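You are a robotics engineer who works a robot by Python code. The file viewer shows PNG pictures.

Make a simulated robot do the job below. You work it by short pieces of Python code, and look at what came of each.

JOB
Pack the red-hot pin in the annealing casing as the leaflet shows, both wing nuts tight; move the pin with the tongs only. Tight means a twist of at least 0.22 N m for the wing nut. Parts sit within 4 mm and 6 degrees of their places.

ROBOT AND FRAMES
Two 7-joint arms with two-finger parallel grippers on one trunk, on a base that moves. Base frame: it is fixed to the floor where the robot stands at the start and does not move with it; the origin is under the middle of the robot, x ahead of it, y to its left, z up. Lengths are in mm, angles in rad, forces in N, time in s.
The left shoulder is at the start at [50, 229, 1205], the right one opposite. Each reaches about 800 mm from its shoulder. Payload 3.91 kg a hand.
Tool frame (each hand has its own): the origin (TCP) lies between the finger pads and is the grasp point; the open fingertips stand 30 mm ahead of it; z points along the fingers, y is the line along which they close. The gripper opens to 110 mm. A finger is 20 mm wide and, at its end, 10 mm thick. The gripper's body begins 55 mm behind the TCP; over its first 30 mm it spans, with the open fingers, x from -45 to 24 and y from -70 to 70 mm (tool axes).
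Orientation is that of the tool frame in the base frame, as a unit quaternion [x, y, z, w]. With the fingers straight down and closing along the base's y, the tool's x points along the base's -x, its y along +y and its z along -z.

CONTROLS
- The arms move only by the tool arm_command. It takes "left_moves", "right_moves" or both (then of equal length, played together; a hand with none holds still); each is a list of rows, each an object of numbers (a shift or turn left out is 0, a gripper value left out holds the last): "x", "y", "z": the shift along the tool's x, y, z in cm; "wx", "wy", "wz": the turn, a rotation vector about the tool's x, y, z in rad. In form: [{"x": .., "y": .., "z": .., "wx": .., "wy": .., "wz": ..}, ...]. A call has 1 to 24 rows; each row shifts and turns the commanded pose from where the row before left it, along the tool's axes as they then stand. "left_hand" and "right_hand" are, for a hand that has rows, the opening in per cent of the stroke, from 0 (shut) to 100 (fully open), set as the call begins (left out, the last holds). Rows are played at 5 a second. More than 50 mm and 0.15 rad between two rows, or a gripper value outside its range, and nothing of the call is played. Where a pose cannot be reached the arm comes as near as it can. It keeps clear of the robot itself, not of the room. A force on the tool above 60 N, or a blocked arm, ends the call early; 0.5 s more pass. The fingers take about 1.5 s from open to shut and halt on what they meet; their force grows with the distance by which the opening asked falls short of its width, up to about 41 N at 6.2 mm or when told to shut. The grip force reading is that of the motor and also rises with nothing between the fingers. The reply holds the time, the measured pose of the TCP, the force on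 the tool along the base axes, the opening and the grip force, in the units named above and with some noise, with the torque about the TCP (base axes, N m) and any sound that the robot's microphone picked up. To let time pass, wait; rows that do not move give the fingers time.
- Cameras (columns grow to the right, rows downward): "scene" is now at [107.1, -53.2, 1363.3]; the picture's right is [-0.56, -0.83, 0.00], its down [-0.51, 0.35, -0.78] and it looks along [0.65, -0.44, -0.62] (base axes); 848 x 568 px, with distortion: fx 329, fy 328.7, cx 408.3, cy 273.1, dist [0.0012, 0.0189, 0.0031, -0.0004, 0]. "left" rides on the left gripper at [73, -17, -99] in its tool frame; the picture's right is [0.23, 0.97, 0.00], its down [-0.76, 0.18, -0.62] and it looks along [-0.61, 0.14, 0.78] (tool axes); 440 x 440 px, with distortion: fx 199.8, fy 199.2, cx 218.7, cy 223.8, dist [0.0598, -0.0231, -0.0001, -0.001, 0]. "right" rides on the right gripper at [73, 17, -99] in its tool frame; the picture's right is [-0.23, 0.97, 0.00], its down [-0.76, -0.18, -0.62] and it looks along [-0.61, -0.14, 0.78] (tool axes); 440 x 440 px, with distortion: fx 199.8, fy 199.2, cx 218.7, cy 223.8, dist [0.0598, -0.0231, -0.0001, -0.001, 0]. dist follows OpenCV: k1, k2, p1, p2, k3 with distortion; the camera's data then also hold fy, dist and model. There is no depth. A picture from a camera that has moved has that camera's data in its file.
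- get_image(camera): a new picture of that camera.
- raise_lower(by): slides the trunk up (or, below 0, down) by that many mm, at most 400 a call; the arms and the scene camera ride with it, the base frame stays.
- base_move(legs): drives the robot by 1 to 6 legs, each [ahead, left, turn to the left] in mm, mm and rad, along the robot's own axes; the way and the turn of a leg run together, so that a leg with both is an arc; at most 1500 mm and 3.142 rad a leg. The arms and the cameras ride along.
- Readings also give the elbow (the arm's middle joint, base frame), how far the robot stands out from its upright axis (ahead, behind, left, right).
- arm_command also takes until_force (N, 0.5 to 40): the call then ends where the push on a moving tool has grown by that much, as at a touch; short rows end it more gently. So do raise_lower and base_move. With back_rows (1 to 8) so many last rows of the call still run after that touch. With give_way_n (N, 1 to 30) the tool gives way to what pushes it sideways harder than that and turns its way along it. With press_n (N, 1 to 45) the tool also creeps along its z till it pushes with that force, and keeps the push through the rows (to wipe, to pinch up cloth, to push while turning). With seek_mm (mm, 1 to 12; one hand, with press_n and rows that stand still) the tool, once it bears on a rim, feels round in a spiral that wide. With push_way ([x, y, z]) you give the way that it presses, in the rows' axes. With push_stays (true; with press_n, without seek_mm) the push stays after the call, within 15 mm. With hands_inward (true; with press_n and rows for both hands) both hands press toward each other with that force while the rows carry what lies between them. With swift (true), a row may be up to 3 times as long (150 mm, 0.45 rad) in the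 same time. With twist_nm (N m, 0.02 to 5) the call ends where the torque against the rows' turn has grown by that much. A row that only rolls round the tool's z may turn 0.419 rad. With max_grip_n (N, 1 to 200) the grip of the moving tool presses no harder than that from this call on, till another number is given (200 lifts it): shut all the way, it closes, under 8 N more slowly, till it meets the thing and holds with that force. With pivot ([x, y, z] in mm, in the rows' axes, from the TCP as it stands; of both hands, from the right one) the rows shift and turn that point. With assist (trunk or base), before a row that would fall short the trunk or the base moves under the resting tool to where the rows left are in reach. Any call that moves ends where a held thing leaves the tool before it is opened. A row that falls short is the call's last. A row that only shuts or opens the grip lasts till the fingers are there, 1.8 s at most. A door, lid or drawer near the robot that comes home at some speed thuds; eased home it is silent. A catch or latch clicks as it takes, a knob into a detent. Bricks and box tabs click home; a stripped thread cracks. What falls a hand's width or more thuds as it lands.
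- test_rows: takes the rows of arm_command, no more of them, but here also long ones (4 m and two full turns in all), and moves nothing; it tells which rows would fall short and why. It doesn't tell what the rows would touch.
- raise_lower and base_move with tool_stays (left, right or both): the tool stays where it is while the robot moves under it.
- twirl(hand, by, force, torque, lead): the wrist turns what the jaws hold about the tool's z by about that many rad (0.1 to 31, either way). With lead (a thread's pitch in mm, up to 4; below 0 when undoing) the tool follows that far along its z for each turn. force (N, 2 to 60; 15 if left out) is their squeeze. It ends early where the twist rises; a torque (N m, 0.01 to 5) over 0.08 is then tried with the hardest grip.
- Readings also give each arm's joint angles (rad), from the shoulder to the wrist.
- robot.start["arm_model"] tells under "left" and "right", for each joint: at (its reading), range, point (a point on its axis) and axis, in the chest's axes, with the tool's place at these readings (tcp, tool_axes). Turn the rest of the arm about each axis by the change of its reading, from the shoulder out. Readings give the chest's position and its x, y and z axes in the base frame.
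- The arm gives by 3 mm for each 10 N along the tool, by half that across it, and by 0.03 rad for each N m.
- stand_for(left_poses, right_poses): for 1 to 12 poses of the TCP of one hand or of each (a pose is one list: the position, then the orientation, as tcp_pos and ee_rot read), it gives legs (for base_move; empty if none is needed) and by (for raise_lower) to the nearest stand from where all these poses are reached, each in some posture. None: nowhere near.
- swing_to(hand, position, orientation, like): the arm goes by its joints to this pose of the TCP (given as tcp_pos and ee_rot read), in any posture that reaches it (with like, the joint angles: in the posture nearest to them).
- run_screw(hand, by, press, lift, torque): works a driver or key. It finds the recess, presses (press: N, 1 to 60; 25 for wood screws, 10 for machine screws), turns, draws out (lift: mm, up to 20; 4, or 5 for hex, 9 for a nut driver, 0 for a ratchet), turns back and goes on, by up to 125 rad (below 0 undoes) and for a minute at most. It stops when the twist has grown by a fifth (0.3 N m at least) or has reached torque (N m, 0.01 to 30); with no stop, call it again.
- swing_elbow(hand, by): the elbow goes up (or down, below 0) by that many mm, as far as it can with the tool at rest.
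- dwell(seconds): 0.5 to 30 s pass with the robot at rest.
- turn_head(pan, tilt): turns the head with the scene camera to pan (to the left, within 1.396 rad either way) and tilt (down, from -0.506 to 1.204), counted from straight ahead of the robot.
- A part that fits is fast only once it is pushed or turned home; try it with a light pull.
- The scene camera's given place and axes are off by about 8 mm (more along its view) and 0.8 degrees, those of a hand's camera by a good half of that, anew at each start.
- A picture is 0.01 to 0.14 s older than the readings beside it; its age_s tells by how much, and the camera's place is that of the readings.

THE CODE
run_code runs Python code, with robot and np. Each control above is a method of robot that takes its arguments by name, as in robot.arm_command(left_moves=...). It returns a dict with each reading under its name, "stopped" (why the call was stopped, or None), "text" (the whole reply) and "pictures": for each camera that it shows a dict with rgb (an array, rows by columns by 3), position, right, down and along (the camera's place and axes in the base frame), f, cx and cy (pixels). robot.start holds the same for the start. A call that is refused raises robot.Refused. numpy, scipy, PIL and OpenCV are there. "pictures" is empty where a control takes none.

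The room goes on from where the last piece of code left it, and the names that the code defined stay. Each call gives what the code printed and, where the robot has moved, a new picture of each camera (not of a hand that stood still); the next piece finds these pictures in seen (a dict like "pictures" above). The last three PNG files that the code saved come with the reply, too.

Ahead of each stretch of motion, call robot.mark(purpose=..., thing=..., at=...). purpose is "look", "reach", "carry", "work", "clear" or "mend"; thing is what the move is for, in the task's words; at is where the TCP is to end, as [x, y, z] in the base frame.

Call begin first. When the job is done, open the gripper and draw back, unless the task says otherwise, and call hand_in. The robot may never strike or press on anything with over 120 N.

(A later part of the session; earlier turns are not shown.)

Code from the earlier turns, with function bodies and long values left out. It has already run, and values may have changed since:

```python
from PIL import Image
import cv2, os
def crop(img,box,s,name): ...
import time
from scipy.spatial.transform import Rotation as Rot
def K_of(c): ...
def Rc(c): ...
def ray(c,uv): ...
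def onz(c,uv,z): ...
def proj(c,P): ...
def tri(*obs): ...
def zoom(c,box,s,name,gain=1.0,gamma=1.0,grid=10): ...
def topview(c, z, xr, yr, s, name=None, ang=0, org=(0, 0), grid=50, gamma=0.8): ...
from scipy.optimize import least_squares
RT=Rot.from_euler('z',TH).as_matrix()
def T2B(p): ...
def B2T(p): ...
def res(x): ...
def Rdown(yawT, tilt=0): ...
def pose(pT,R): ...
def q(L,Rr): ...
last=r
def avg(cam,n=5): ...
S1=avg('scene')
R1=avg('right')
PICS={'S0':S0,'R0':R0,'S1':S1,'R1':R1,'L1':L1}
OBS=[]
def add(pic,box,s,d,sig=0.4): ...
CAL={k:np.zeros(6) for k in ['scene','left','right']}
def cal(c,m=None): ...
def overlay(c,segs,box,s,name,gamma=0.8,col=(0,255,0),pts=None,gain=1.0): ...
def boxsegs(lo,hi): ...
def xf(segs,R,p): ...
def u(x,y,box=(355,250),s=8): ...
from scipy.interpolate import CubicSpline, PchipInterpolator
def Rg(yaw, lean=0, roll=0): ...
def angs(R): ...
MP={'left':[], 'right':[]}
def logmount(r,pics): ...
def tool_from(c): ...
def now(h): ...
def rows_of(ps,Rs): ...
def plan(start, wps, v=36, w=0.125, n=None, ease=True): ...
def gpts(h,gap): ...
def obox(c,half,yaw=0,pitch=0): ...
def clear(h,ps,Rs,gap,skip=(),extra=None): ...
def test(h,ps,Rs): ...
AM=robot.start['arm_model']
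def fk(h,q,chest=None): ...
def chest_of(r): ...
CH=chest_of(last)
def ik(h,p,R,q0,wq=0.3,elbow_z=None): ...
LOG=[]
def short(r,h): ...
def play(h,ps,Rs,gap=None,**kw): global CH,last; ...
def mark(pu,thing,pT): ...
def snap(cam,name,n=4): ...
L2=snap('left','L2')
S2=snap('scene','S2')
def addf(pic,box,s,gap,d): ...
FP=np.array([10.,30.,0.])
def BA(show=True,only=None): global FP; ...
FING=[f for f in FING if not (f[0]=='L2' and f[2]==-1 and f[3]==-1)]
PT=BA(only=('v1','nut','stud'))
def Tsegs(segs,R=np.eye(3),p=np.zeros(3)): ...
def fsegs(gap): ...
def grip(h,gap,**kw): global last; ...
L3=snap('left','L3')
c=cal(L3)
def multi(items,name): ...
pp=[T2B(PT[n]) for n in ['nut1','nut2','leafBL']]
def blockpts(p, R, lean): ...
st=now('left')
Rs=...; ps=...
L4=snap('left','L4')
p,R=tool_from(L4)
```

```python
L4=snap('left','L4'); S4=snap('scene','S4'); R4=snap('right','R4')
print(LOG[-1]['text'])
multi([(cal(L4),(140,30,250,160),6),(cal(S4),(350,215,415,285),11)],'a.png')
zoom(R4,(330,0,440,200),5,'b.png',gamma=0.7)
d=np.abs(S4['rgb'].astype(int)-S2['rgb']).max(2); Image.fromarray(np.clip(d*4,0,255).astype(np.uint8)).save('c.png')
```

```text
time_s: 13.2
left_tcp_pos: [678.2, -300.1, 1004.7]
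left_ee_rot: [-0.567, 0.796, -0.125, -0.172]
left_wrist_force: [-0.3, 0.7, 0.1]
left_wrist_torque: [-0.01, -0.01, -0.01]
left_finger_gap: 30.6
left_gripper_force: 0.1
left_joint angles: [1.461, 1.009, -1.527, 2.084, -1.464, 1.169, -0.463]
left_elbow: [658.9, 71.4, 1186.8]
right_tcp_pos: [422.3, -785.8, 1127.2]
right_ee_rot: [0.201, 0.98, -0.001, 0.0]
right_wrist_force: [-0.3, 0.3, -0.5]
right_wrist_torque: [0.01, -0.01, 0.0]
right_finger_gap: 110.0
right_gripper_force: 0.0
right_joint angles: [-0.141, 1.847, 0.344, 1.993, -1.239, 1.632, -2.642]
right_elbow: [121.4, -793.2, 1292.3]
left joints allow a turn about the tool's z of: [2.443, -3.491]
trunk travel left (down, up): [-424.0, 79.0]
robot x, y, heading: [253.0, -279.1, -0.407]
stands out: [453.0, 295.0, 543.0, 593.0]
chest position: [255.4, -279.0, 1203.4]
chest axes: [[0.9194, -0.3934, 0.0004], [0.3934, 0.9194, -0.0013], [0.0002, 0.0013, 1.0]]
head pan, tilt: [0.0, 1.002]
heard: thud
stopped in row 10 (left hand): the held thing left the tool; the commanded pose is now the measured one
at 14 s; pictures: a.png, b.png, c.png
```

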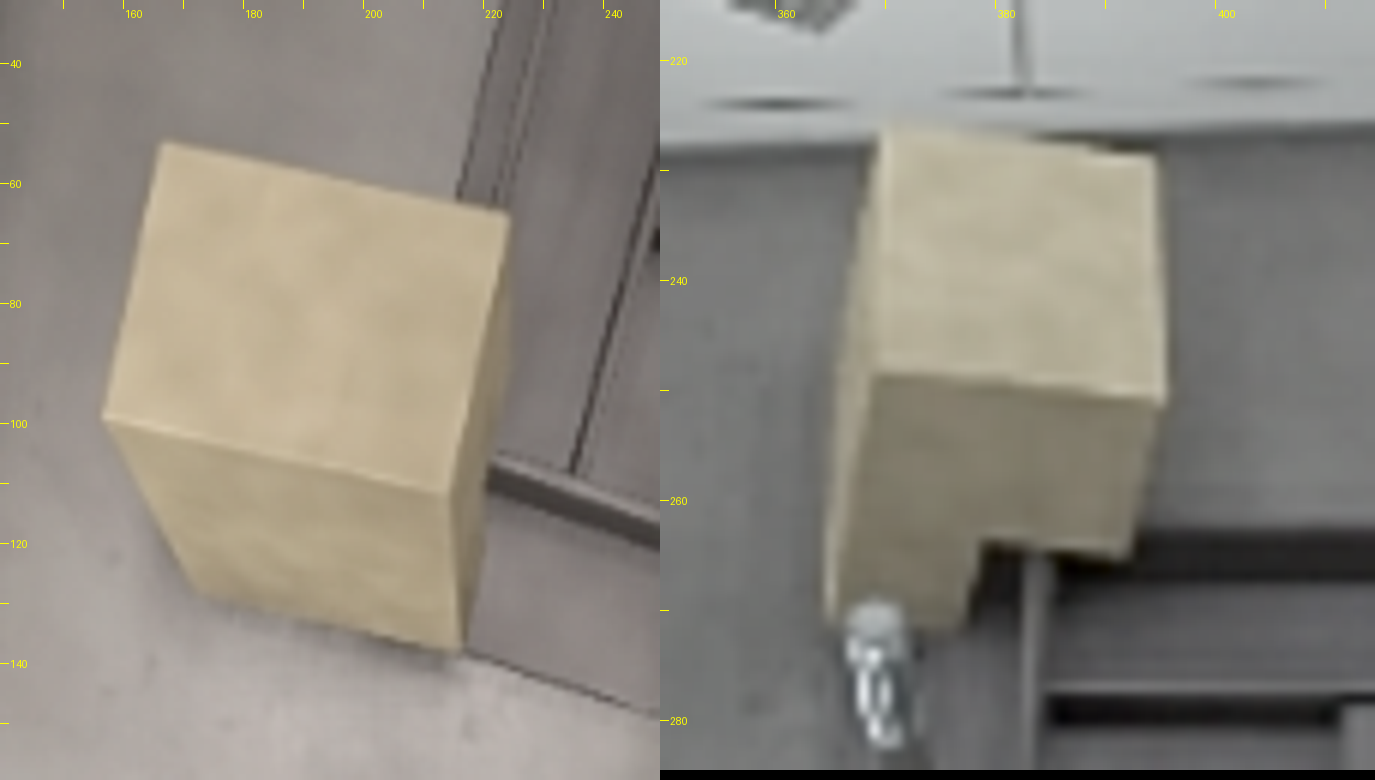

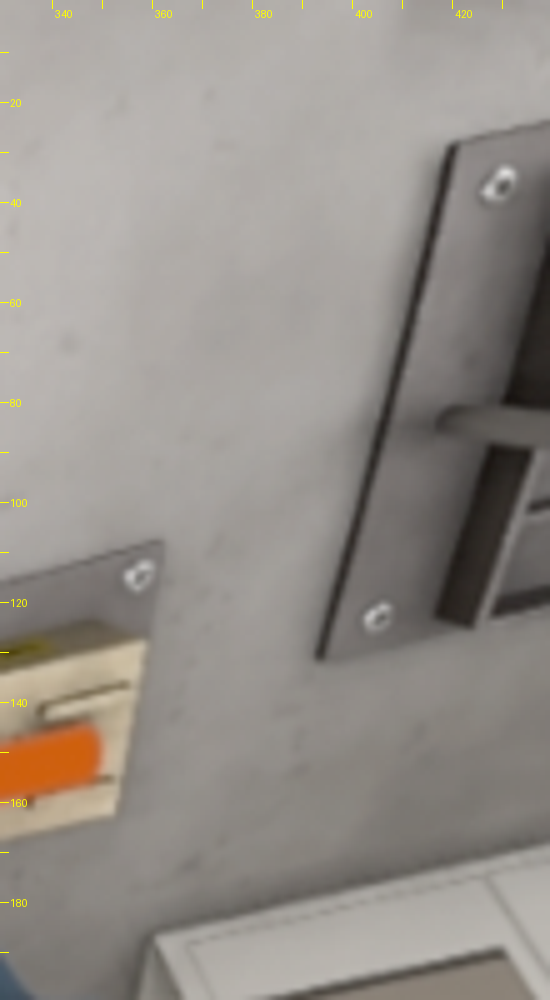

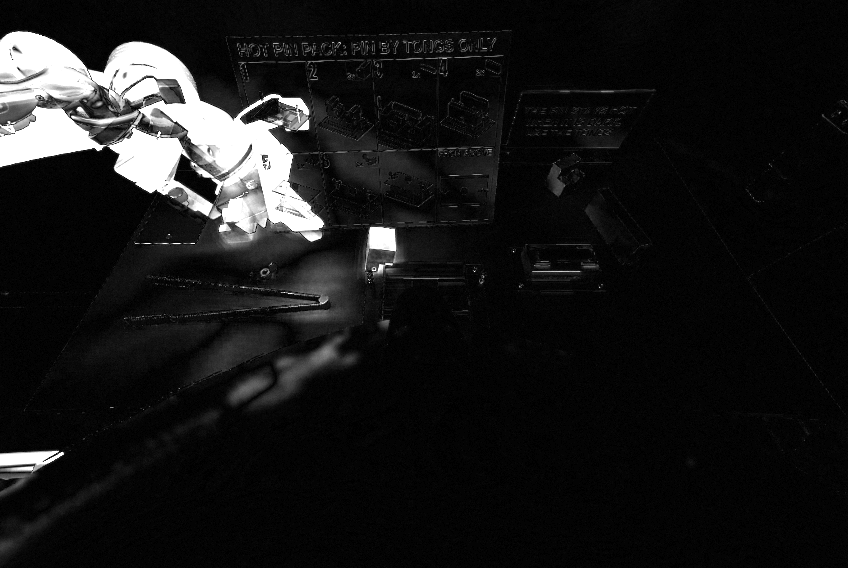

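```python
add('L4',(140,30),6,dict(P1=(162,141),P2=(511,213),P3=(448,494),P4=(103,416),P6=(461,654)))
add('S4',(350,215),11,dict(P4=(882-660,125),P1=(1157-660,157),P2=(1166-660,402),P3=(872-660,372),P6=(836-660,630)))
add('L4',(90,70),5,dict(cFL=(1004,408),studL=(926,249)))
add('S4',(350,215),11,dict(studL=(874-660,618)))
add('L3',(10,125),7,dict(nut2=(286,257)));add('L3',(330,125),7,dict(nut1=(724-490,276)));add('L3',(230,110),10,dict(leafBL=(1188-980,228)))
OBS=[o for o in OBS if not(o[0]=='R1' and o[1] in('cFR','cBR'))]
add('R4',(330,0),5,dict(cFR=(498,185),cBR=(377,618),crFL=(139,576)))
POFF={}
def cal(c,m=None,off=None):
    m=CAL[c['cam']] if m is None else m
    Rn=Rc(c); R=Rn@Rot.from_rotvec(m[:3]).as_matrix(); d=dict(c)
    d['position']=np.array(c['position'])+Rn@m[3:]
    if off is None: off=POFF.get(c.get('name'),None)
    if off is not None: d['position']=d['position']+off[3:]; R=Rot.from_rotvec(off[:3]).as_matrix()@R
    d['right'],d['down'],d['along']=R.T; return d
def snap(cam,name,n=4):
    PICS[name]=avg(cam,n); PICS[name]['name']=name; return PICS[name]
for k in PICS: PICS[k]['name']=k
def fproj(c,P):
    q=(np.atleast_2d(P)-c['position'])@np.array([c['right'],c['down'],c['along']]).T
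    x=q[:,0]/q[:,2];y=q[:,1]/q[:,2];k=c['dist'];r2=x*x+y*y;f=1+k[0]*r2+k[1]*r2*r2+k[4]*r2**3
    return np.c_[c['f']*(x*f+2*k[2]*x*y+k[3]*(r2+2*x*x))+c['cx'],c['fy']*(y*f+k[2]*(r2+2*y*y)+2*k[3]*x*y)+c['cy']]
def BA(only=None):
    global FP
    from collections import Counter
    from scipy.sparse import lil_matrix
    cnt=Counter(o[1] for o in OBS); names=[n for n in cnt if cnt[n]>=2]
    ob=[o for o in OBS if cnt[o[1]]>=2]
    P0=np.array([tri(*[(cal(PICS[o[0]]),o[2]) for o in ob if o[1]==n])[0] for n in names])
    cams=['scene','left','right']; idx={n:i for i,n in enumerate(names)}
    by={p:[o for o in ob if o[0]==p] for p in PICS}; by={p:v for p,v in by.items() if v}; pn=list(by); K=21+6*len(pn)
    pri=np.array([[.01]*3+[6,6,8],[.006]*3+[3,3,4],[.006]*3+[3,5,4]]); pp=np.array([.0012]*3+[.6]*3)
    TF={f[0]:tool_from(PICS[f[0]]) for f in FING}
    arr={p:([idx[o[1]] for o in v],np.array([o[2] for o in v]),np.array([o[3] for o in v])[:,None]) for p,v in by.items()}
    def res(x):
        m=x[:18].reshape(3,6);O=x[21:K].reshape(-1,6);P=x[K:].reshape(-1,3);out=[]; w,zt,dg=x[18:21]
        for j,p in enumerate(pn):
            c=cal(PICS[p],m[cams.index(PICS[p]['cam'])],O[j]); ii,uv,sg=arr[p]
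            out.append(((fproj(c,P[ii])-uv)/sg).ravel())
        for p in TF:
            c=cal(PICS[p],m[cams.index(PICS[p]['cam'])],np.zeros(6)); F=[f for f in FING if f[0]==p]
            W=np.array([T2B(TF[p][0]+TF[p][1]@np.array([f[2]*w,f[3]*(f[1]/2+dg),zt])) for f in F])
            out.append(((fproj(c,W)-np.array([f[4] for f in F]))/0.5).ravel())
        out.append((m/pri).ravel()); out.append((x[18:21]-[10,30,0.5])/[1,0.7,0.7]); out.append((O/pp).ravel()); return np.concatenate(out)
    x0=np.concatenate([np.concatenate([CAL[k] for k in cams]),FP,np.concatenate([POFF.get(p,np.zeros(6)) for p in pn]),P0.ravel()])
    s=least_squares(res,x0,x_scale='jac',loss='soft_l1',f_scale=1.5,max_nfev=12)
    cov=np.linalg.inv(s.jac.T@s.jac); sd=np.sqrt(np.diag(cov))
    for i,k in enumerate(cams):
        CAL[k]=s.x[6*i:6*i+6]; print(k,CAL[k].round(4))
    FP=s.x[18:21]
    for j,p in enumerate(pn): POFF[p]=s.x[21+6*j:27+6*j]
    print({p:(RT.T@POFF[p][3:]).round(1).tolist() for p in pn})
    P=s.x[K:].reshape(-1,3); r=s.fun[:-K].reshape(-1,2); print('rms',np.sqrt((r**2).mean()).round(2),'finger',FP.round(2))
    ol=[o for v in by.values() for o in v]+[f for p in TF for f in FING if f[0]==p]
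    print([(o[0],o[1],rr.round(1).tolist()) for o,rr in zip(ol,r) if np.abs(rr).max()>2.2])
    PT={n:B2T(P[i]) for n,i in idx.items()}
    for n,i in idx.items():
        if (only is None or n.startswith(only)): print(n,PT[n].round(1),sd[K+3*i:K+3+3*i].round(1))
    return PT
t=time.time();PT=BA(only=('P','stud','cF','cB','v1','nut'));print(time.time()-t)
```

```text
scene [-0.0084 -0.0102 -0.0065 -2.1461 -2.9297 -3.4954]
left [-0.0026  0.005  -0.0007 -0.6928  1.9354  0.1973]
right [  0.0023   0.0028   0.0008  -4.5358 -10.1536  -0.2905]
{'S0': [-0.1, -0.0, -0.2], 'R0': [0.1, 0.1, 0.0], 'S1': [0.1, 0.0, 0.2], 'R1': [-0.0, -0.0, 0.0], 'L1': [-0.1, -0.1, 0.2], 'L2': [0.3, 0.2, -0.0], 'L3': [-0.4, -0.1, -0.2], 'L4': [-0.0, -0.1, 0.1], 'S4': [0.0, 0.1, -0.0], 'R4': [-0.0, -0.0, 0.0]}
rms 0.5 finger [ 9.3  29.8   0.94]
[]
v1FaL [353.4 359.9 906.4] [0.6 0.5 1.7]
v1FaR [357.3 338.6 905.9] [0.6 0.5 1.7]
v1NR [303.2 329.3 905.4] [0.6 0.5 1.6]
v1NL [299.2 350.5 906.1] [0.5 0.5 1.6]
v1sh [295.5 372.2 883.6] [0.6 0.6 1.7]
v1NRb [303.3 329.9 851.4] [0.8 0.8 2.1]
nut1 [225.8 280.6 860.4] [0.6 0.5 1.5]
nut2 [444.6 367.4 861.5] [1.3 0.6 2.3]
cBL [235.   93.6 859. ] [1.9 0.9 2.5]
cBR [237.6 -82.1 857.3] [1.1 0.9 1.8]
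studL [182.4  89.6 934.2] [0.6 0.6 1.4]
studR [184.6 -78.4 933.3] [1.5 1.2 2.3]
cFL [128.1  93.2 856.9] [0.8 0.7 1.5]
cFR [129.  -83.2 856.8] [1.2 0.9 2. ]
P1 [290.5  58.2 898.5] [0.9 1.2 2.2]
P2 [236.6  53.9 908.4] [0.7 0.9 1.8]
P3 [235.4  95.7 917.3] [0.7 0.8 1.9]
P4 [289.2  99.7 908.2] [0.9 0.9 2.2]
P6 [225.2 107.6 862.5] [0.8 0.8 2.2]
9.762030124664307
at 14 s; pictures: none, as the robot has not moved
```

```python
P1,P2,P3,P4=[PT[k] for k in['P1','P2','P3','P4']]
bw=(P1-P2+P4-P3); bl_=(P1-P4+P2-P3); print(np.linalg.norm(bw)/2,np.linalg.norm(bl_)/2)
bw/=np.linalg.norm(bw); bl_-=bw*(bw@bl_); bl_/=np.linalg.norm(bl_)
zt=np.cross(bw,bl_); zt*=np.sign(-zt[2]); cb=(P1+P2+P3+P4)/4
yt=-bl_; xt=np.cross(yt,zt); Rgr=np.c_[xt,yt,zt]; print(cb,Rgr.round(3),angs(Rgr))
def plan2(start,wps,v=30,w=0.11,n=None,ease=True):
    # wps: [(p,R)]; orientation by rotation vectors about the start
    p0,R0_=start; Rl=[R0_]+[q[1] for q in wps]; Pl=np.array([p0]+[q[0] for q in wps],float)
    an=[np.linalg.norm(Rot.from_matrix(Rl[i].T@Rl[i+1]).as_rotvec()) for i in range(len(wps))]
    dl=np.maximum(np.linalg.norm(np.diff(Pl,axis=0),axis=1)/v,np.array(an)/w)+1e-3
    t=np.r_[0,np.cumsum(dl)]; f=PchipInterpolator(t,Pl)
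    Q=Rot.from_matrix(np.array(Rl)).as_quat()
    for i in range(1,len(Q)):
        if Q[i]@Q[i-1]<0: Q[i]*=-1
    g=PchipInterpolator(t,Q)
    tt=np.linspace(0,t[-1],400); Y=f(tt); RR=Rot.from_quat(g(tt))
    ds=np.maximum(np.linalg.norm(np.diff(Y,axis=0),axis=1)/v,(RR[:-1].inv()*RR[1:]).magnitude()/w)+1e-9
    s=np.r_[0,np.cumsum(ds)]; N=n or max(1,int(np.ceil(s[-1]+(1.2 if ease else 0))))
    wt=np.ones(N)
    if ease and N>=4: wt[0]=.6;wt[-1]=.4;wt[-2]=.85
    tk=np.interp(np.r_[0,np.cumsum(wt)]/wt.sum()*s[-1],s,tt)
    return list(f(tk)),list(Rot.from_quat(g(tk)).as_matrix())
gp=cb-2*xt+0*zt
RHL=np.c_[[-1,0,0],[0,0,-1],[0,-1,0]].astype(float)  # left at hand-over: fingers to the right
H=np.array([170.,10,1030])
st=now('left')
ps,Rs=plan2(st,[(gp-zt*55,Rgr),(gp,Rgr)]); print(len(ps),clear('left',ps,Rs,66),test('left',ps,Rs))
ps,Rs=plan2(st,[(gp-zt*55,Rgr),(gp,Rgr),(gp+[0,0,50],Rgr),(H,RHL),(H+[0,70,0],RHL),((166,300,1000),Rg(90,-20))]); print(len(ps),test('left',ps,Rs))
RHR=Rg(-90,90); print(RHR.round(1))
hp=H+np.array([0,-46,-6])
sr=now('right')
ps,Rs=plan2(sr,[(hp+[0,-70,0],RHR),(hp,RHR),((183,-45,990),Rg(-89)),((183,-45,903),Rg(-89))]); print(len(ps),clear('right',ps,Rs,75),test('right',ps,Rs))
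q=np.array(last['right_joint angles'])
for p,R in list(zip(ps,Rs))[::3]:
    q,e=ik('right',p,R,q); print(q.round(2),round(e,1),fk('right',q)[2][3].round())
```

```text
54.8859094566307 42.68564958924601
[262.93833423  76.85975923 908.09691723] [[-0.982 -0.036 -0.185]
 [-0.075  0.975  0.209]
 [ 0.173  0.219 -0.96 ]] [  2.12600181   9.97888992 -12.66484311]
20 {'leafback': 5.9, 'rim': 11.2, 'table': 15.8} every row is in reach
63 every row is in reach
[[-0.  1. -0.]
 [ 0.  0.  1.]
 [ 1.  0. -0.]]
44 {'studR': 23.8, 'rim': -1.5, 'table': 21.0} right hand would fall short: row 19, 20, 21, 22 (row 19: joint 1, 2 at its end (1 is at the shoulder); short by 4.0 mm and 0.087 rad; another posture of the arm reaches the last pose; with assist the robot looks for a place from which the rows are in reach)
[-0.14  1.85  0.34  1.98 -1.24  1.64 -2.65] 0.0 [ -98. -499. 1291.]
[-0.27  1.88  0.35  1.85 -1.05  1.63 -2.6 ] 0.0 [ -85. -496. 1296.]
[-0.41  1.9   0.35  1.72 -0.82  1.62 -2.55] 0.0 [ -70. -493. 1294.]
[-0.56  1.9   0.35  1.63 -0.6   1.61 -2.48] 0.0 [ -57. -493. 1285.]
[-0.69  1.89  0.35  1.6  -0.37  1.57 -2.4 ] 0.0 [ -50. -495. 1271.]
[-0.82  1.86  0.35  1.64 -0.14  1.47 -2.33] 0.0 [ -46. -497. 1255.]
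[-1.01  1.88  0.39  1.79  0.13  1.26 -2.34] 0.0 [ -34. -495. 1242.]
[-1.13  2.12  0.33  1.96  0.59  1.07 -2.64] 0.0 [  30. -462. 1258.]
[-1.13  2.55  0.26  2.05  1.1   1.1  -2.98] 4.7 [ 113. -371. 1297.]
[-1.03  2.55  0.32  2.13  1.09  0.78 -2.9 ] 0.0 [ 103. -370. 1322.]
[-0.89  2.55  0.4   2.19  0.82  0.42 -2.52] 0.0 [  85. -369. 1353.]
[-0.87  2.55  0.59  2.19 -0.5   0.3  -1.1 ] 0.0 [  82. -366. 1360.]
[-1.04  2.55  0.91  2.15 -1.24  0.73 -0.3 ] 0.0 [ 105. -362. 1329.]
[-1.13  2.55  1.06  2.15 -1.4   1.04 -0.16] 30.8 [ 115. -361. 1308.]
[-1.13  2.55  0.81  2.19 -1.56  0.78 -0.13] 65.0 [ 116. -364. 1304.]
at 14 s; pictures: scene
```

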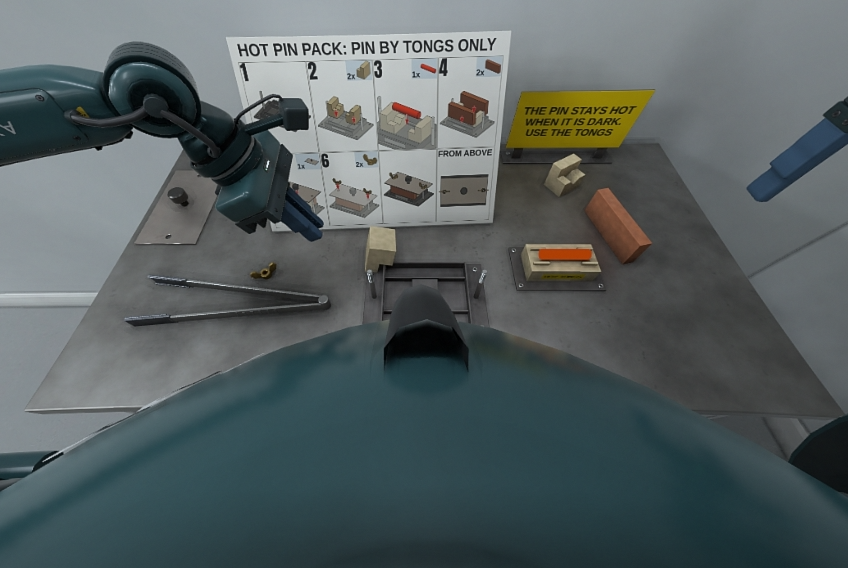

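```python
st=now('left')
ps,Rs=plan2(st,[(gp-zt*50,Rgr)],v=30,w=0.125); print(len(ps),clear('left',ps,Rs,66))
mark('mend','pick up the fallen V-block',gp)
r=play('left',ps,Rs,gap=66,max_grip_n=200)
L5=snap('left','L5'); S5=snap('scene','S5'); p,R=tool_from(L5); print(p,angs(R))
pp=[T2B(PT[n]) for n in ['P1','P2','P3','P4','cBL','studL','studR','cFL','cBR']]
overlay(cal(L5),[],(120,0,380,260),4.5,'a.png',pts=pp,gamma=0.7)
```

```text
16 {'leafback': 14.0}
left t 17.2 stop: None tcp [274.3  67.2 956.8] [  2.2  10.  -12.7] F [-0.5 -1.7 -0.4] T [-0.01 -0.02  0.02] gap 66.1 grip 0.1 q [1.51, 0.187, -1.696, 1.356, -1.51, 1.693, -1.911] elb [ 176.  291. 1182.]
    ["left joints allow a turn about the tool's z of: [1.047, -4.887]"]
[274.34888831  67.45760371 956.62642665] [  2.23677181   9.97433941 -12.81170866]
at 17 s; pictures: scene, left, a.png
```

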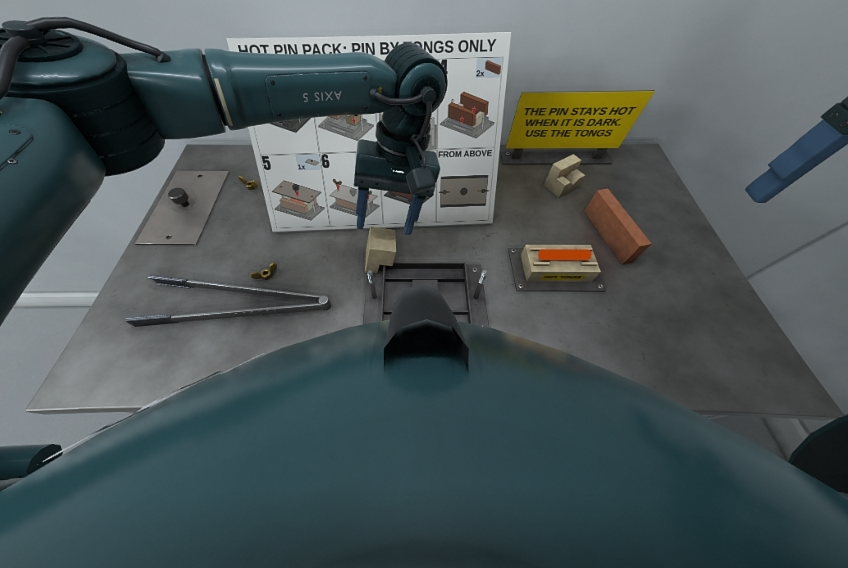

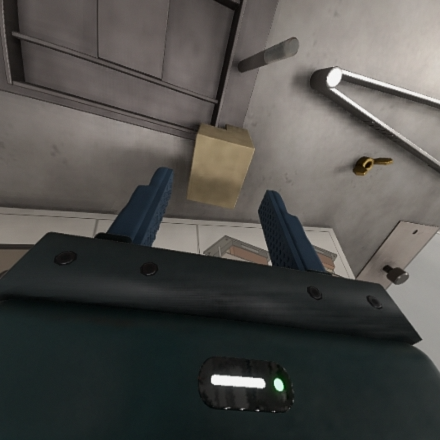

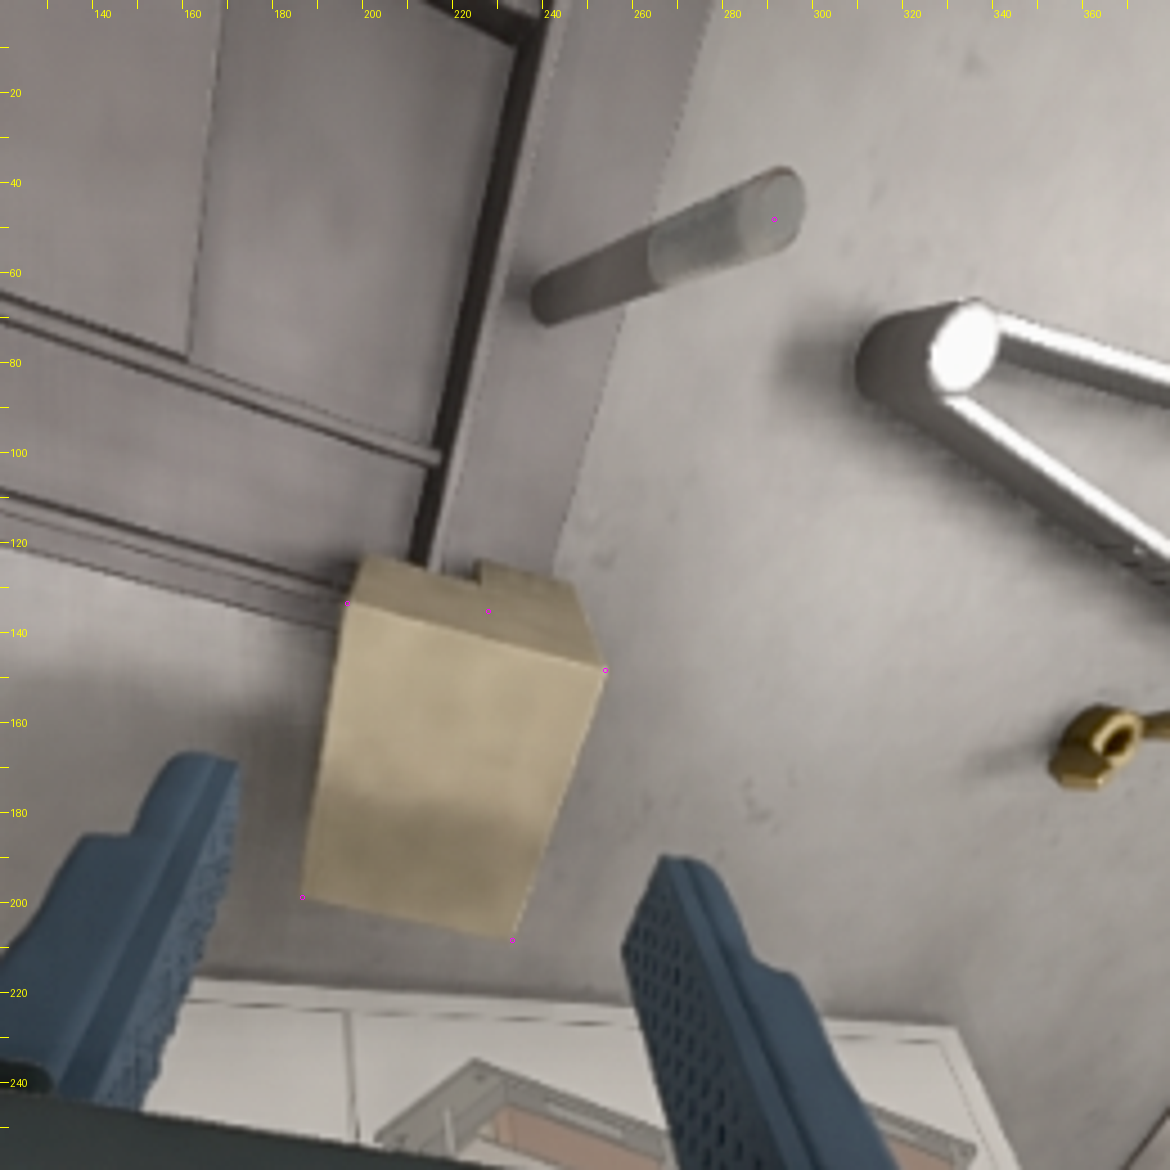

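```python
add('L5',(120,0),4.5,dict(P1=(302,897),P2=(346,601),P3=(607,670),P4=(513,938),studL=(772,211),hinge=(964,350)))
ps,Rs=plan2(now('left'),[(gp,Rgr)],v=16)
r=play('left',ps,Rs)
r=grip('left',0)
r=robot.arm_command(left_moves=[{},{}]); short(r,'left')
```

```text
left t 18.6 stop: None tcp [265.3  76.7 907.6] [  2.5  10.  -12.7] F [0. 0. 0.] T [ 0.    0.   -0.03] gap 66.1 grip 0.1 q [1.431, 0.213, -1.747, 1.377, -1.573, 1.613, -1.902] elb [ 173.  304. 1160.]
    ["left joints allow a turn about the tool's z of: [1.047, -4.887]"]
left t 19.8 stop: None tcp [264.9  76.3 907.8] [  2.1   9.9 -12.8] F [ 0.2  0.4 -0.2] T [ 0.01  0.02 -0.01] gap 43.7 grip 40.2 q [1.433, 0.211, -1.747, 1.381, -1.574, 1.613, -1.906] elb [ 172.  300. 1159.]
    ["left joints allow a turn about the tool's z of: [1.047, -4.887]"]
left t 20.3 stop: None tcp [264.9  76.3 907.8] [  2.1   9.9 -12.8] F [ 0.2 -0.1 -0.1] T [-0.03  0.01  0.01] gap 43.7 grip 41.1 q [1.433, 0.211, -1.747, 1.381, -1.574, 1.613, -1.906] elb [ 172.  300. 1159.]
    ["left joints allow a turn about the tool's z of: [1.047, -4.887]"]
at 20 s; pictures: scene, left
```

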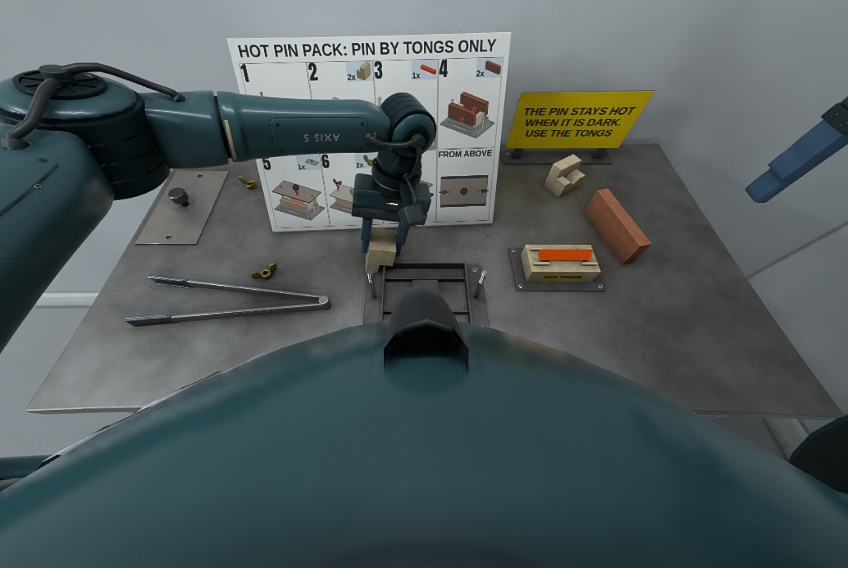

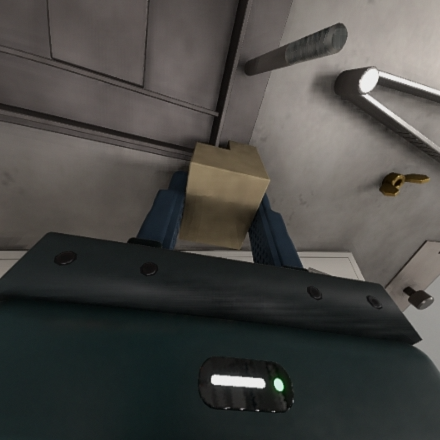

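```python
L6=snap('left','L6')
st=now('left')
held=np.array([(x,y,z) for x in(-26,30) for y in(-22,22) for z in(0,54)],float)
H=np.array([190.,20,1010])
ps,Rs=plan2(st,[(st[0]+[3,-3,35],st[1]),(np.array([240,55,1000.]),Rot.from_matrix(np.array([st[1],RHL])).mean(weights=[.7,.3]).as_matrix()),(H,RHL)],v=22,w=0.1)
print(len(ps),clear('left',ps[1:],Rs[1:],44,extra=held),test('left',ps,Rs))
hp=H+np.array([0,-46,-6])
rng=np.random.default_rng(0); lo,hi=np.array(AM['right']['range']).T
sols=[]
for i in range(25):
    q,e=ik('right',hp+[0,-70,0],RHR,rng.uniform(lo,hi),wq=0.01,elbow_z=1100)
    if e<1 and not any(np.abs(q-s).max()<.15 for s in sols): sols.append(q); print(q.round(2),fk('right',q)[2][3].round())
```

```text
23 {'leafback': 9.5, 'studL': 14.3, 'rim': 4.5, 'table': 17.4} every row is in reach
[ 0.76  1.13 -1.26  1.9  -0.18  0.82 -1.98] [ -22. -476. 1100.]
[ 0.6   1.1  -1.07  1.9   2.84 -0.84  1.26] [ -33. -472. 1081.]
[ 0.15 -0.15  0.39  1.9   1.55 -1.99  2.02] [ -66. -165.  904.]
[ 1.41  1.1  -2.07  1.9  -2.84 -0.84  0.76] [  23. -472. 1171.]
at 20 s; pictures: scene
```

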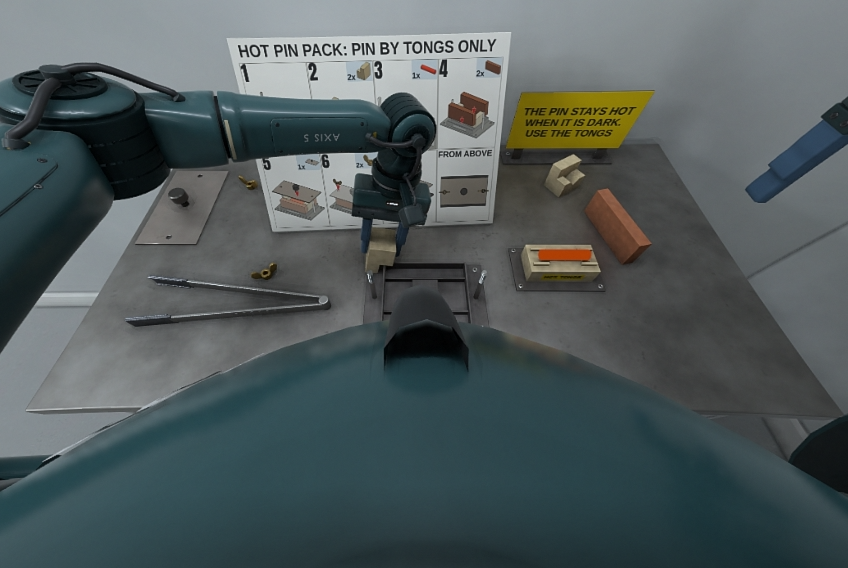

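```python
H=np.array([175.,20,1035]); hp=H+np.array([0,-46,-6])
st=now('left')
ps,Rs=plan2(st,[(st[0]+[3,-3,35],st[1]),(np.array([240,55,1005.]),Rot.from_matrix(np.array([st[1],RHL])).mean(weights=[.7,.3]).as_matrix()),(H,RHL)],v=22,w=0.1)
print(len(ps),clear('left',ps[2:],Rs[2:],44,extra=held))
mark('mend','turn the V-block over by passing it to the right hand',H)
r=play('left',ps,Rs)
q0=np.array(last['right_joint angles']); q1,e=ik('right',hp+[0,-70,0],RHR,sols[0],elbow_z=1120); print(q1,e)
F=[fk('right',q0+(q1-q0)*f) for f in np.linspace(0,1,21)]
print(np.array([np.r_[f[0],f[2][3]] for f in F[::2]]).round()); print(clear('right',[f[0] for f in F],[f[1] for f in F],110))
```

```text
23 {'leafback': 15.6, 'studL': 28.4, 'rim': 25.5, 'table': 38.5}
left t 25.1 stop: None tcp [ 173.7   20.1 1034.3] [-179.6 -180.    89.6] F [ 0.3 -0.2 -2.3] T [ 0.03 -0.01 -0.01] gap 43.7 grip 41.6 q [0.51, 0.733, -0.897, 2.044, -0.939, 0.606, -2.866] elb [  -3.  449. 1000.]
    ["left joints allow a turn about the tool's z of: [0.349, -6.283]"]
[ 0.83170468  1.20287921 -1.31402478  2.01167869 -0.12942534  0.77495368 -1.9774098 ] 9.587578752204395e-05
[[ 174. -373. 1127.  -98. -501. 1291.]
 [ 165. -355. 1101. -106. -507. 1271.]
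 [ 159. -331. 1080. -111. -511. 1250.]
 [ 157. -303. 1064. -113. -514. 1229.]
 [ 156. -273. 1054. -110. -514. 1208.]
 [ 158. -242. 1049. -104. -514. 1187.]
 [ 161. -212. 1046.  -95. -511. 1169.]
 [ 166. -181. 1044.  -82. -507. 1152.]
 [ 170. -152. 1042.  -67. -502. 1138.]
 [ 173. -124. 1037.  -49. -495. 1127.]
 [ 175.  -96. 1029.  -30. -486. 1120.]]
{}
at 25 s; pictures: scene, left
```

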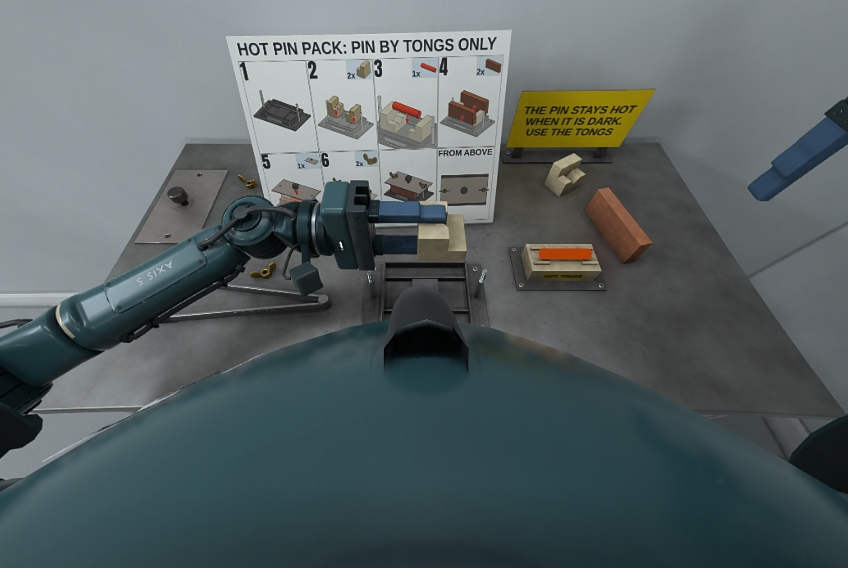

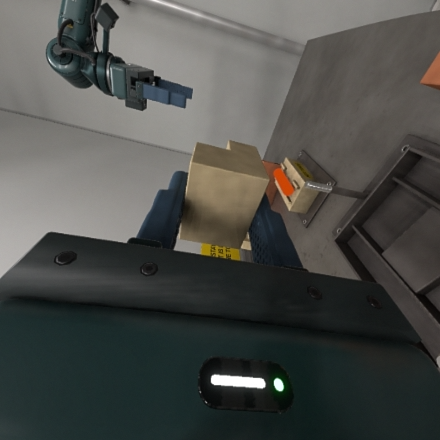

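```python
L7=snap('left','L7'); S7=snap('scene','S7')
multi([(cal(L6),(165,130,285,260),5.5),(cal(L7),(165,130,285,260),5.5)],'a.png')
zoom(S7,(360,180,490,280),9,'b.png',gamma=0.8)
```

```text
at 25 s; pictures: a.png, b.png
```

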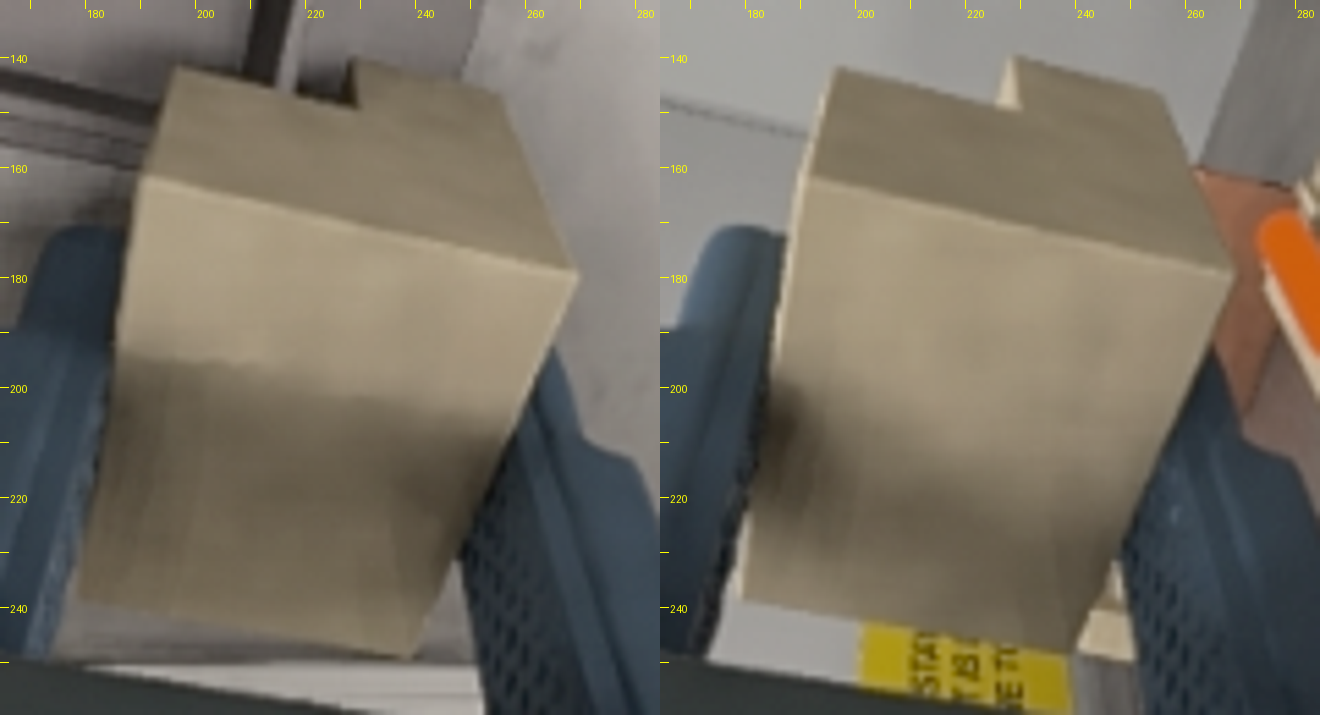

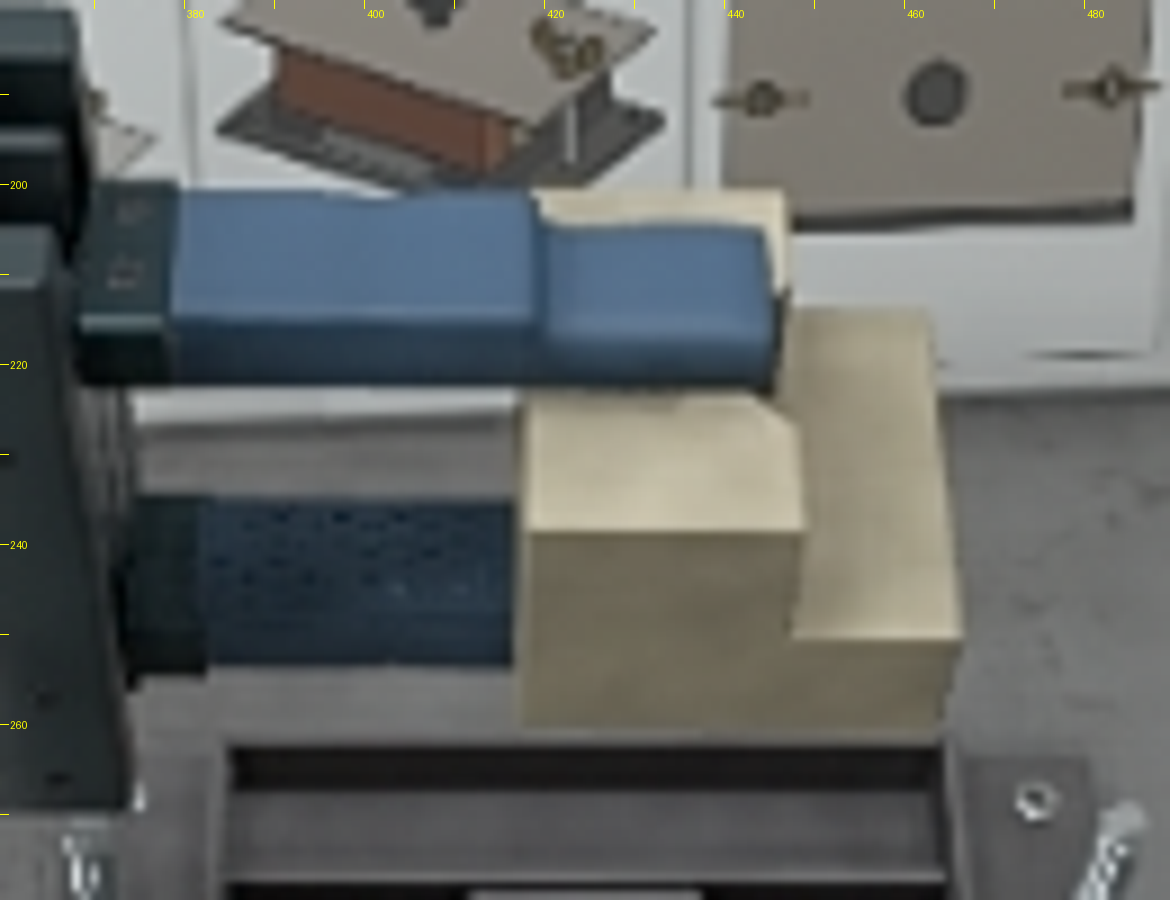

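```python
def swing(h,pT,R,like=None):
    global last,CH
    a=dict(hand=h,position=[float(v) for v in T2B(pT)],orientation=[float(v) for v in Rot.from_matrix(RT@R).as_quat()])
    if like is not None: a['like']=[float(v) for v in like]
    r=robot.swing_to(**a); last=r; LOG.append(r); CH=chest_of(r); short(r,h); return r
mark('mend','take the V-block over with the right hand',hp)
r=swing('right',hp+[0,-65,0],RHR,q1)
R8=snap('right','R8'); L8=snap('left','L8'); S8=snap('scene','S8')
multi([(cal(R8),(160,110,290,240),5.5),(cal(S8),(400,185,480,275),8)],'a.png')
print(tool_from(R8)[0],tool_from(L8)[0])
```

```text
right t 28.3 stop: None tcp [ 175.4  -91.  1029.5] [-90.2  90.2   0.1] F [-0.5  0.4  0. ] T [ 0.02 -0.01  0.01] gap 110.0 grip 0.0 q [0.77, 1.182, -1.243, 2.014, -0.169, 0.763, -1.943] elb [ -31. -484. 1112.]
[ 176.19600305  -89.47169941 1030.01571166] [ 174.36129238   21.19121408 1035.79671274]
at 28 s; pictures: scene, right, a.png
```

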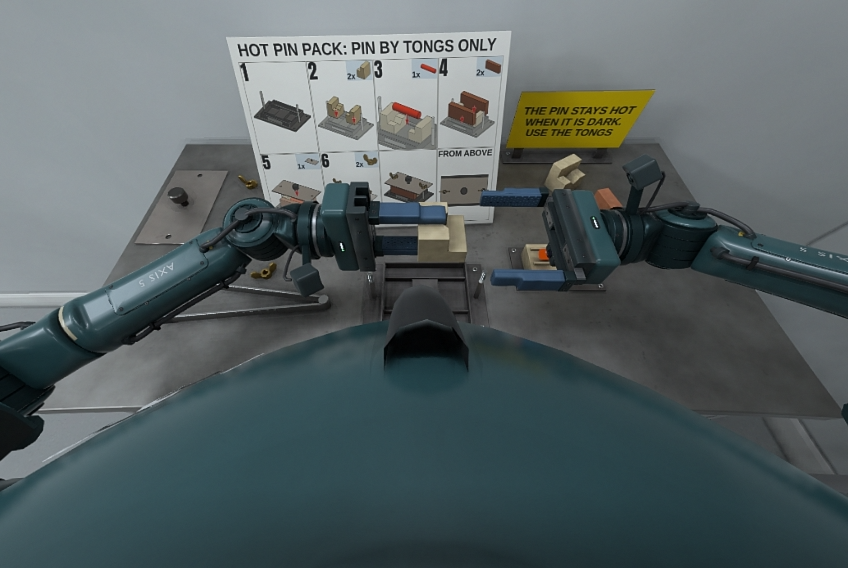

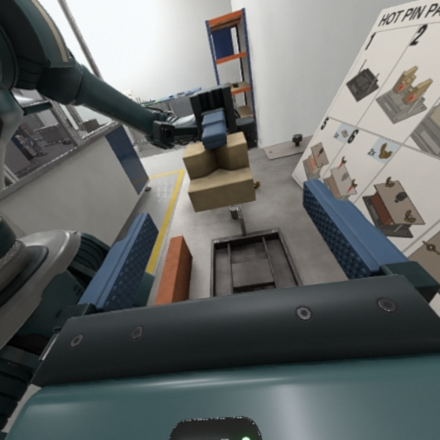

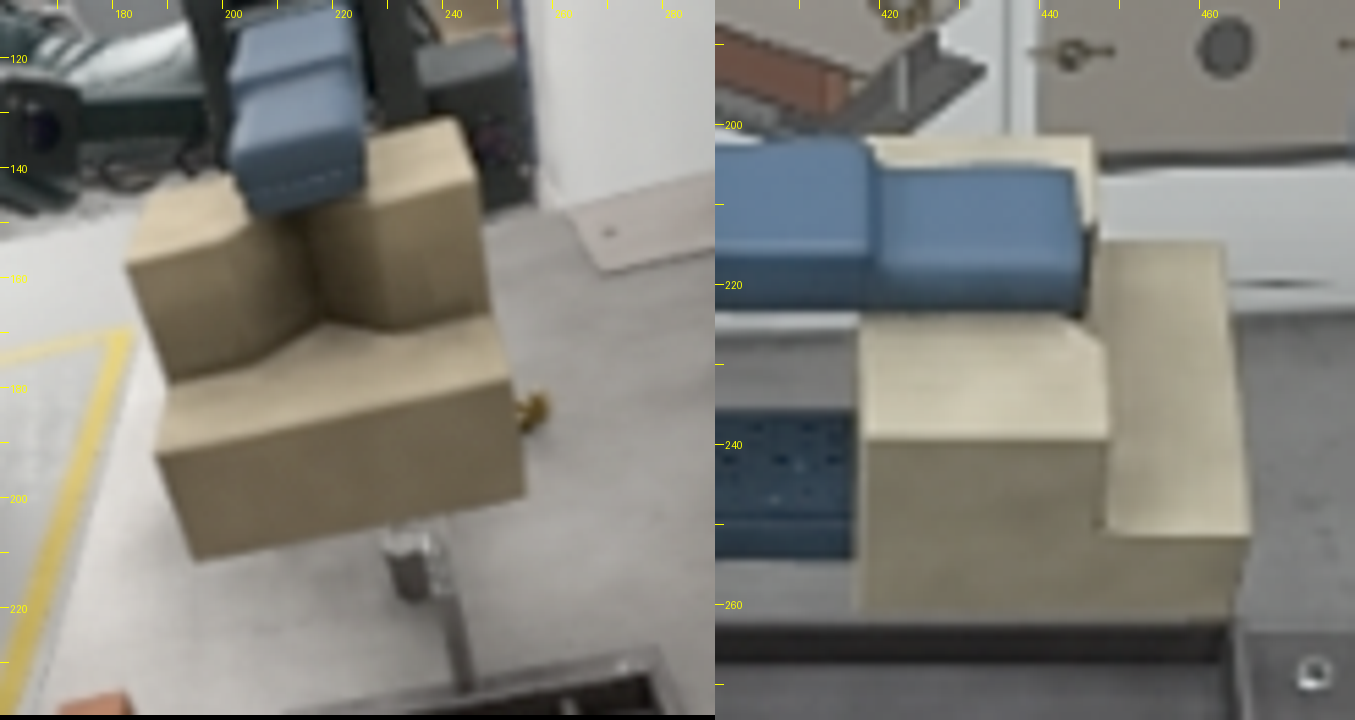

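```python
def vpt(k,d):
    W,L,Hh,Hs,Hv,Tw=d; return np.array([k[0]*W/2,{-1:-L/2,0:-L/2+Tw,1:L/2}[k[1]],{'b':0,'s':Hs,'t':Hh,'v':Hv}[k[2]]])
def pk(box,s,d,ox=0): return {k:np.array([(x-ox)/s+box[0]-.5,y/s+box[1]-.5]) for k,(x,y) in d.items()}
def fitblock(obs,p0,R0,d0,free=True):
    def res(x):
        R=R0@Rot.from_rotvec(x[3:6]).as_matrix(); d=x[6:12]; out=[]
        for j,(c,o) in enumerate(obs):
            sh=x[12+3*j:15+3*j]
            out.append((fproj(cal(c),np.array([T2B(x[:3]+sh+R@vpt(k,d)) for k in o]))-np.array(list(o.values()))).ravel()/0.35)
        out.append((d-d0)/(3 if free else .05)); out.append(x[12:]/0.6); return np.concatenate(out)
    s=least_squares(res,np.r_[p0,0,0,0,d0,np.zeros(3*len(obs))]); x=s.x
    print('rms',np.sqrt((s.fun**2).mean()).round(2),'dims',x[6:12].round(1),'shifts',x[12:].round(1)); return x[:3],R0@Rot.from_rotvec(x[3:6]).as_matrix(),x[6:12],x[12:].reshape(-1,3)
oR=pk((160,110),5.5,{(-1,0,'t'):(155,453),(1,0,'t'):(511,379),(-1,-1,'t'):(194,561),(1,-1,'t'):(527,495),(-1,1,'s'):(126,262),(1,1,'s'):(475,179),(-1,0,'s'):(167,387),(1,0,'s'):(491,314),(1,1,'b'):(455,116),(0,0,'v'):(323,320)})
oS=pk((400,185),8,{(-1,1,'b'):(862,438),(-1,1,'s'):(1110,438),(-1,0,'t'):(1251,535),(1,0,'t'):(1224,241),(1,1,'s'):(1094,135),(-1,-1,'b'):(857,612)},715)
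oL=pk((165,130),5.5,{(-1,1,'b'):(805,175),(-1,-1,'b'):(1235,273),(1,1,'b'):(741,594),(1,-1,'b'):(1075,652),(-1,1,'s'):(837,66),(-1,0,'t'):(1016,55),(-1,-1,'t'):(1162,91)},660)
pb,Rb,VD,sh=fitblock([(R8,oR),(S8,oS),(L8,oL)],np.array([172,20,1035.]),np.c_[[1,0,0],[0,0,1],[0,-1,0]].astype(float),np.array([55.5,43.7,54,32,20,21.7]))
print(pb,Rb.round(3))
```

```text
rms 0.83 dims [55.  42.9 55.4 33.2 19.8 20.9] shifts [ 1.3  0.9  0.6 -0.6 -0.5  0.  -0.8 -0.5 -0.6]
[ 172.91971888   21.06733741 1036.48762782] [[ 1.     0.004 -0.001]
 [-0.001 -0.007 -1.   ]
 [-0.004  1.    -0.007]]
at 28 s; pictures: none, as the robot has not moved
```

```python
pbr=pb+sh[0]; tp=pbr+Rb@np.array([0,-7,48.]); Rt=np.c_[Rb[:,1],Rb[:,0],-Rb[:,2]]
ps,Rs=plan2(now('right'),[(tp,Rt)],v=14)
r=play('right',ps,Rs,gap=74)
short(r,'left')
if not r['stopped']:
    r=grip('right',0); short(r,'left')
```

```text
right t 29.9 stop: None tcp [ 172.5  -27.7 1028.2] [-89.9  90.2   0.1] F [ 0.3 -0.3 -0.7] T [-0.03  0.03  0.01] gap 74.2 grip 0.1 q [0.803, 1.026, -1.285, 2.054, -0.262, 0.576, -1.869] elb [   1. -462. 1085.]
    ["right joints allow a turn about the tool's z of: [5.76, -1.92]"]
left t 29.9 stop: None tcp [ 173.7   20.1 1034.4] [-179.6 -180.    89.6] F [ 0.2 -0.4 -2.5] T [0.04 0.01 0.  ] gap 43.7 grip 40.6 q [0.508, 0.731, -0.897, 2.042, -0.939, 0.607, -2.868] elb [ -5. 452. 997.]
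    ["right joints allow a turn about the tool's z of: [5.76, -1.92]"]
right t 31.0 stop: None tcp [ 172.6  -27.6 1028.2] [-90.2  90.2   0.1] F [ 0.1 -0.2  0. ] T [-0.02  0.02  0.01] gap 55.9 grip 40.4 q [0.803, 1.026, -1.285, 2.053, -0.262, 0.576, -1.869] elb [   1. -462. 1085.]
    ["right joints allow a turn about the tool's z of: [5.76, -1.92]"]
left t 31.0 stop: None tcp [ 173.6   20.1 1034.3] [-179.6 -180.    89.6] F [-0.2  0.6 -1.3] T [ 0.03 -0.03 -0.04] gap 43.7 grip 40.7 q [0.508, 0.731, -0.897, 2.042, -0.939, 0.607, -2.868] elb [ -5. 452. 997.]
    ["right joints allow a turn about the tool's z of: [5.76, -1.92]"]
at 31 s; pictures: scene, right
```

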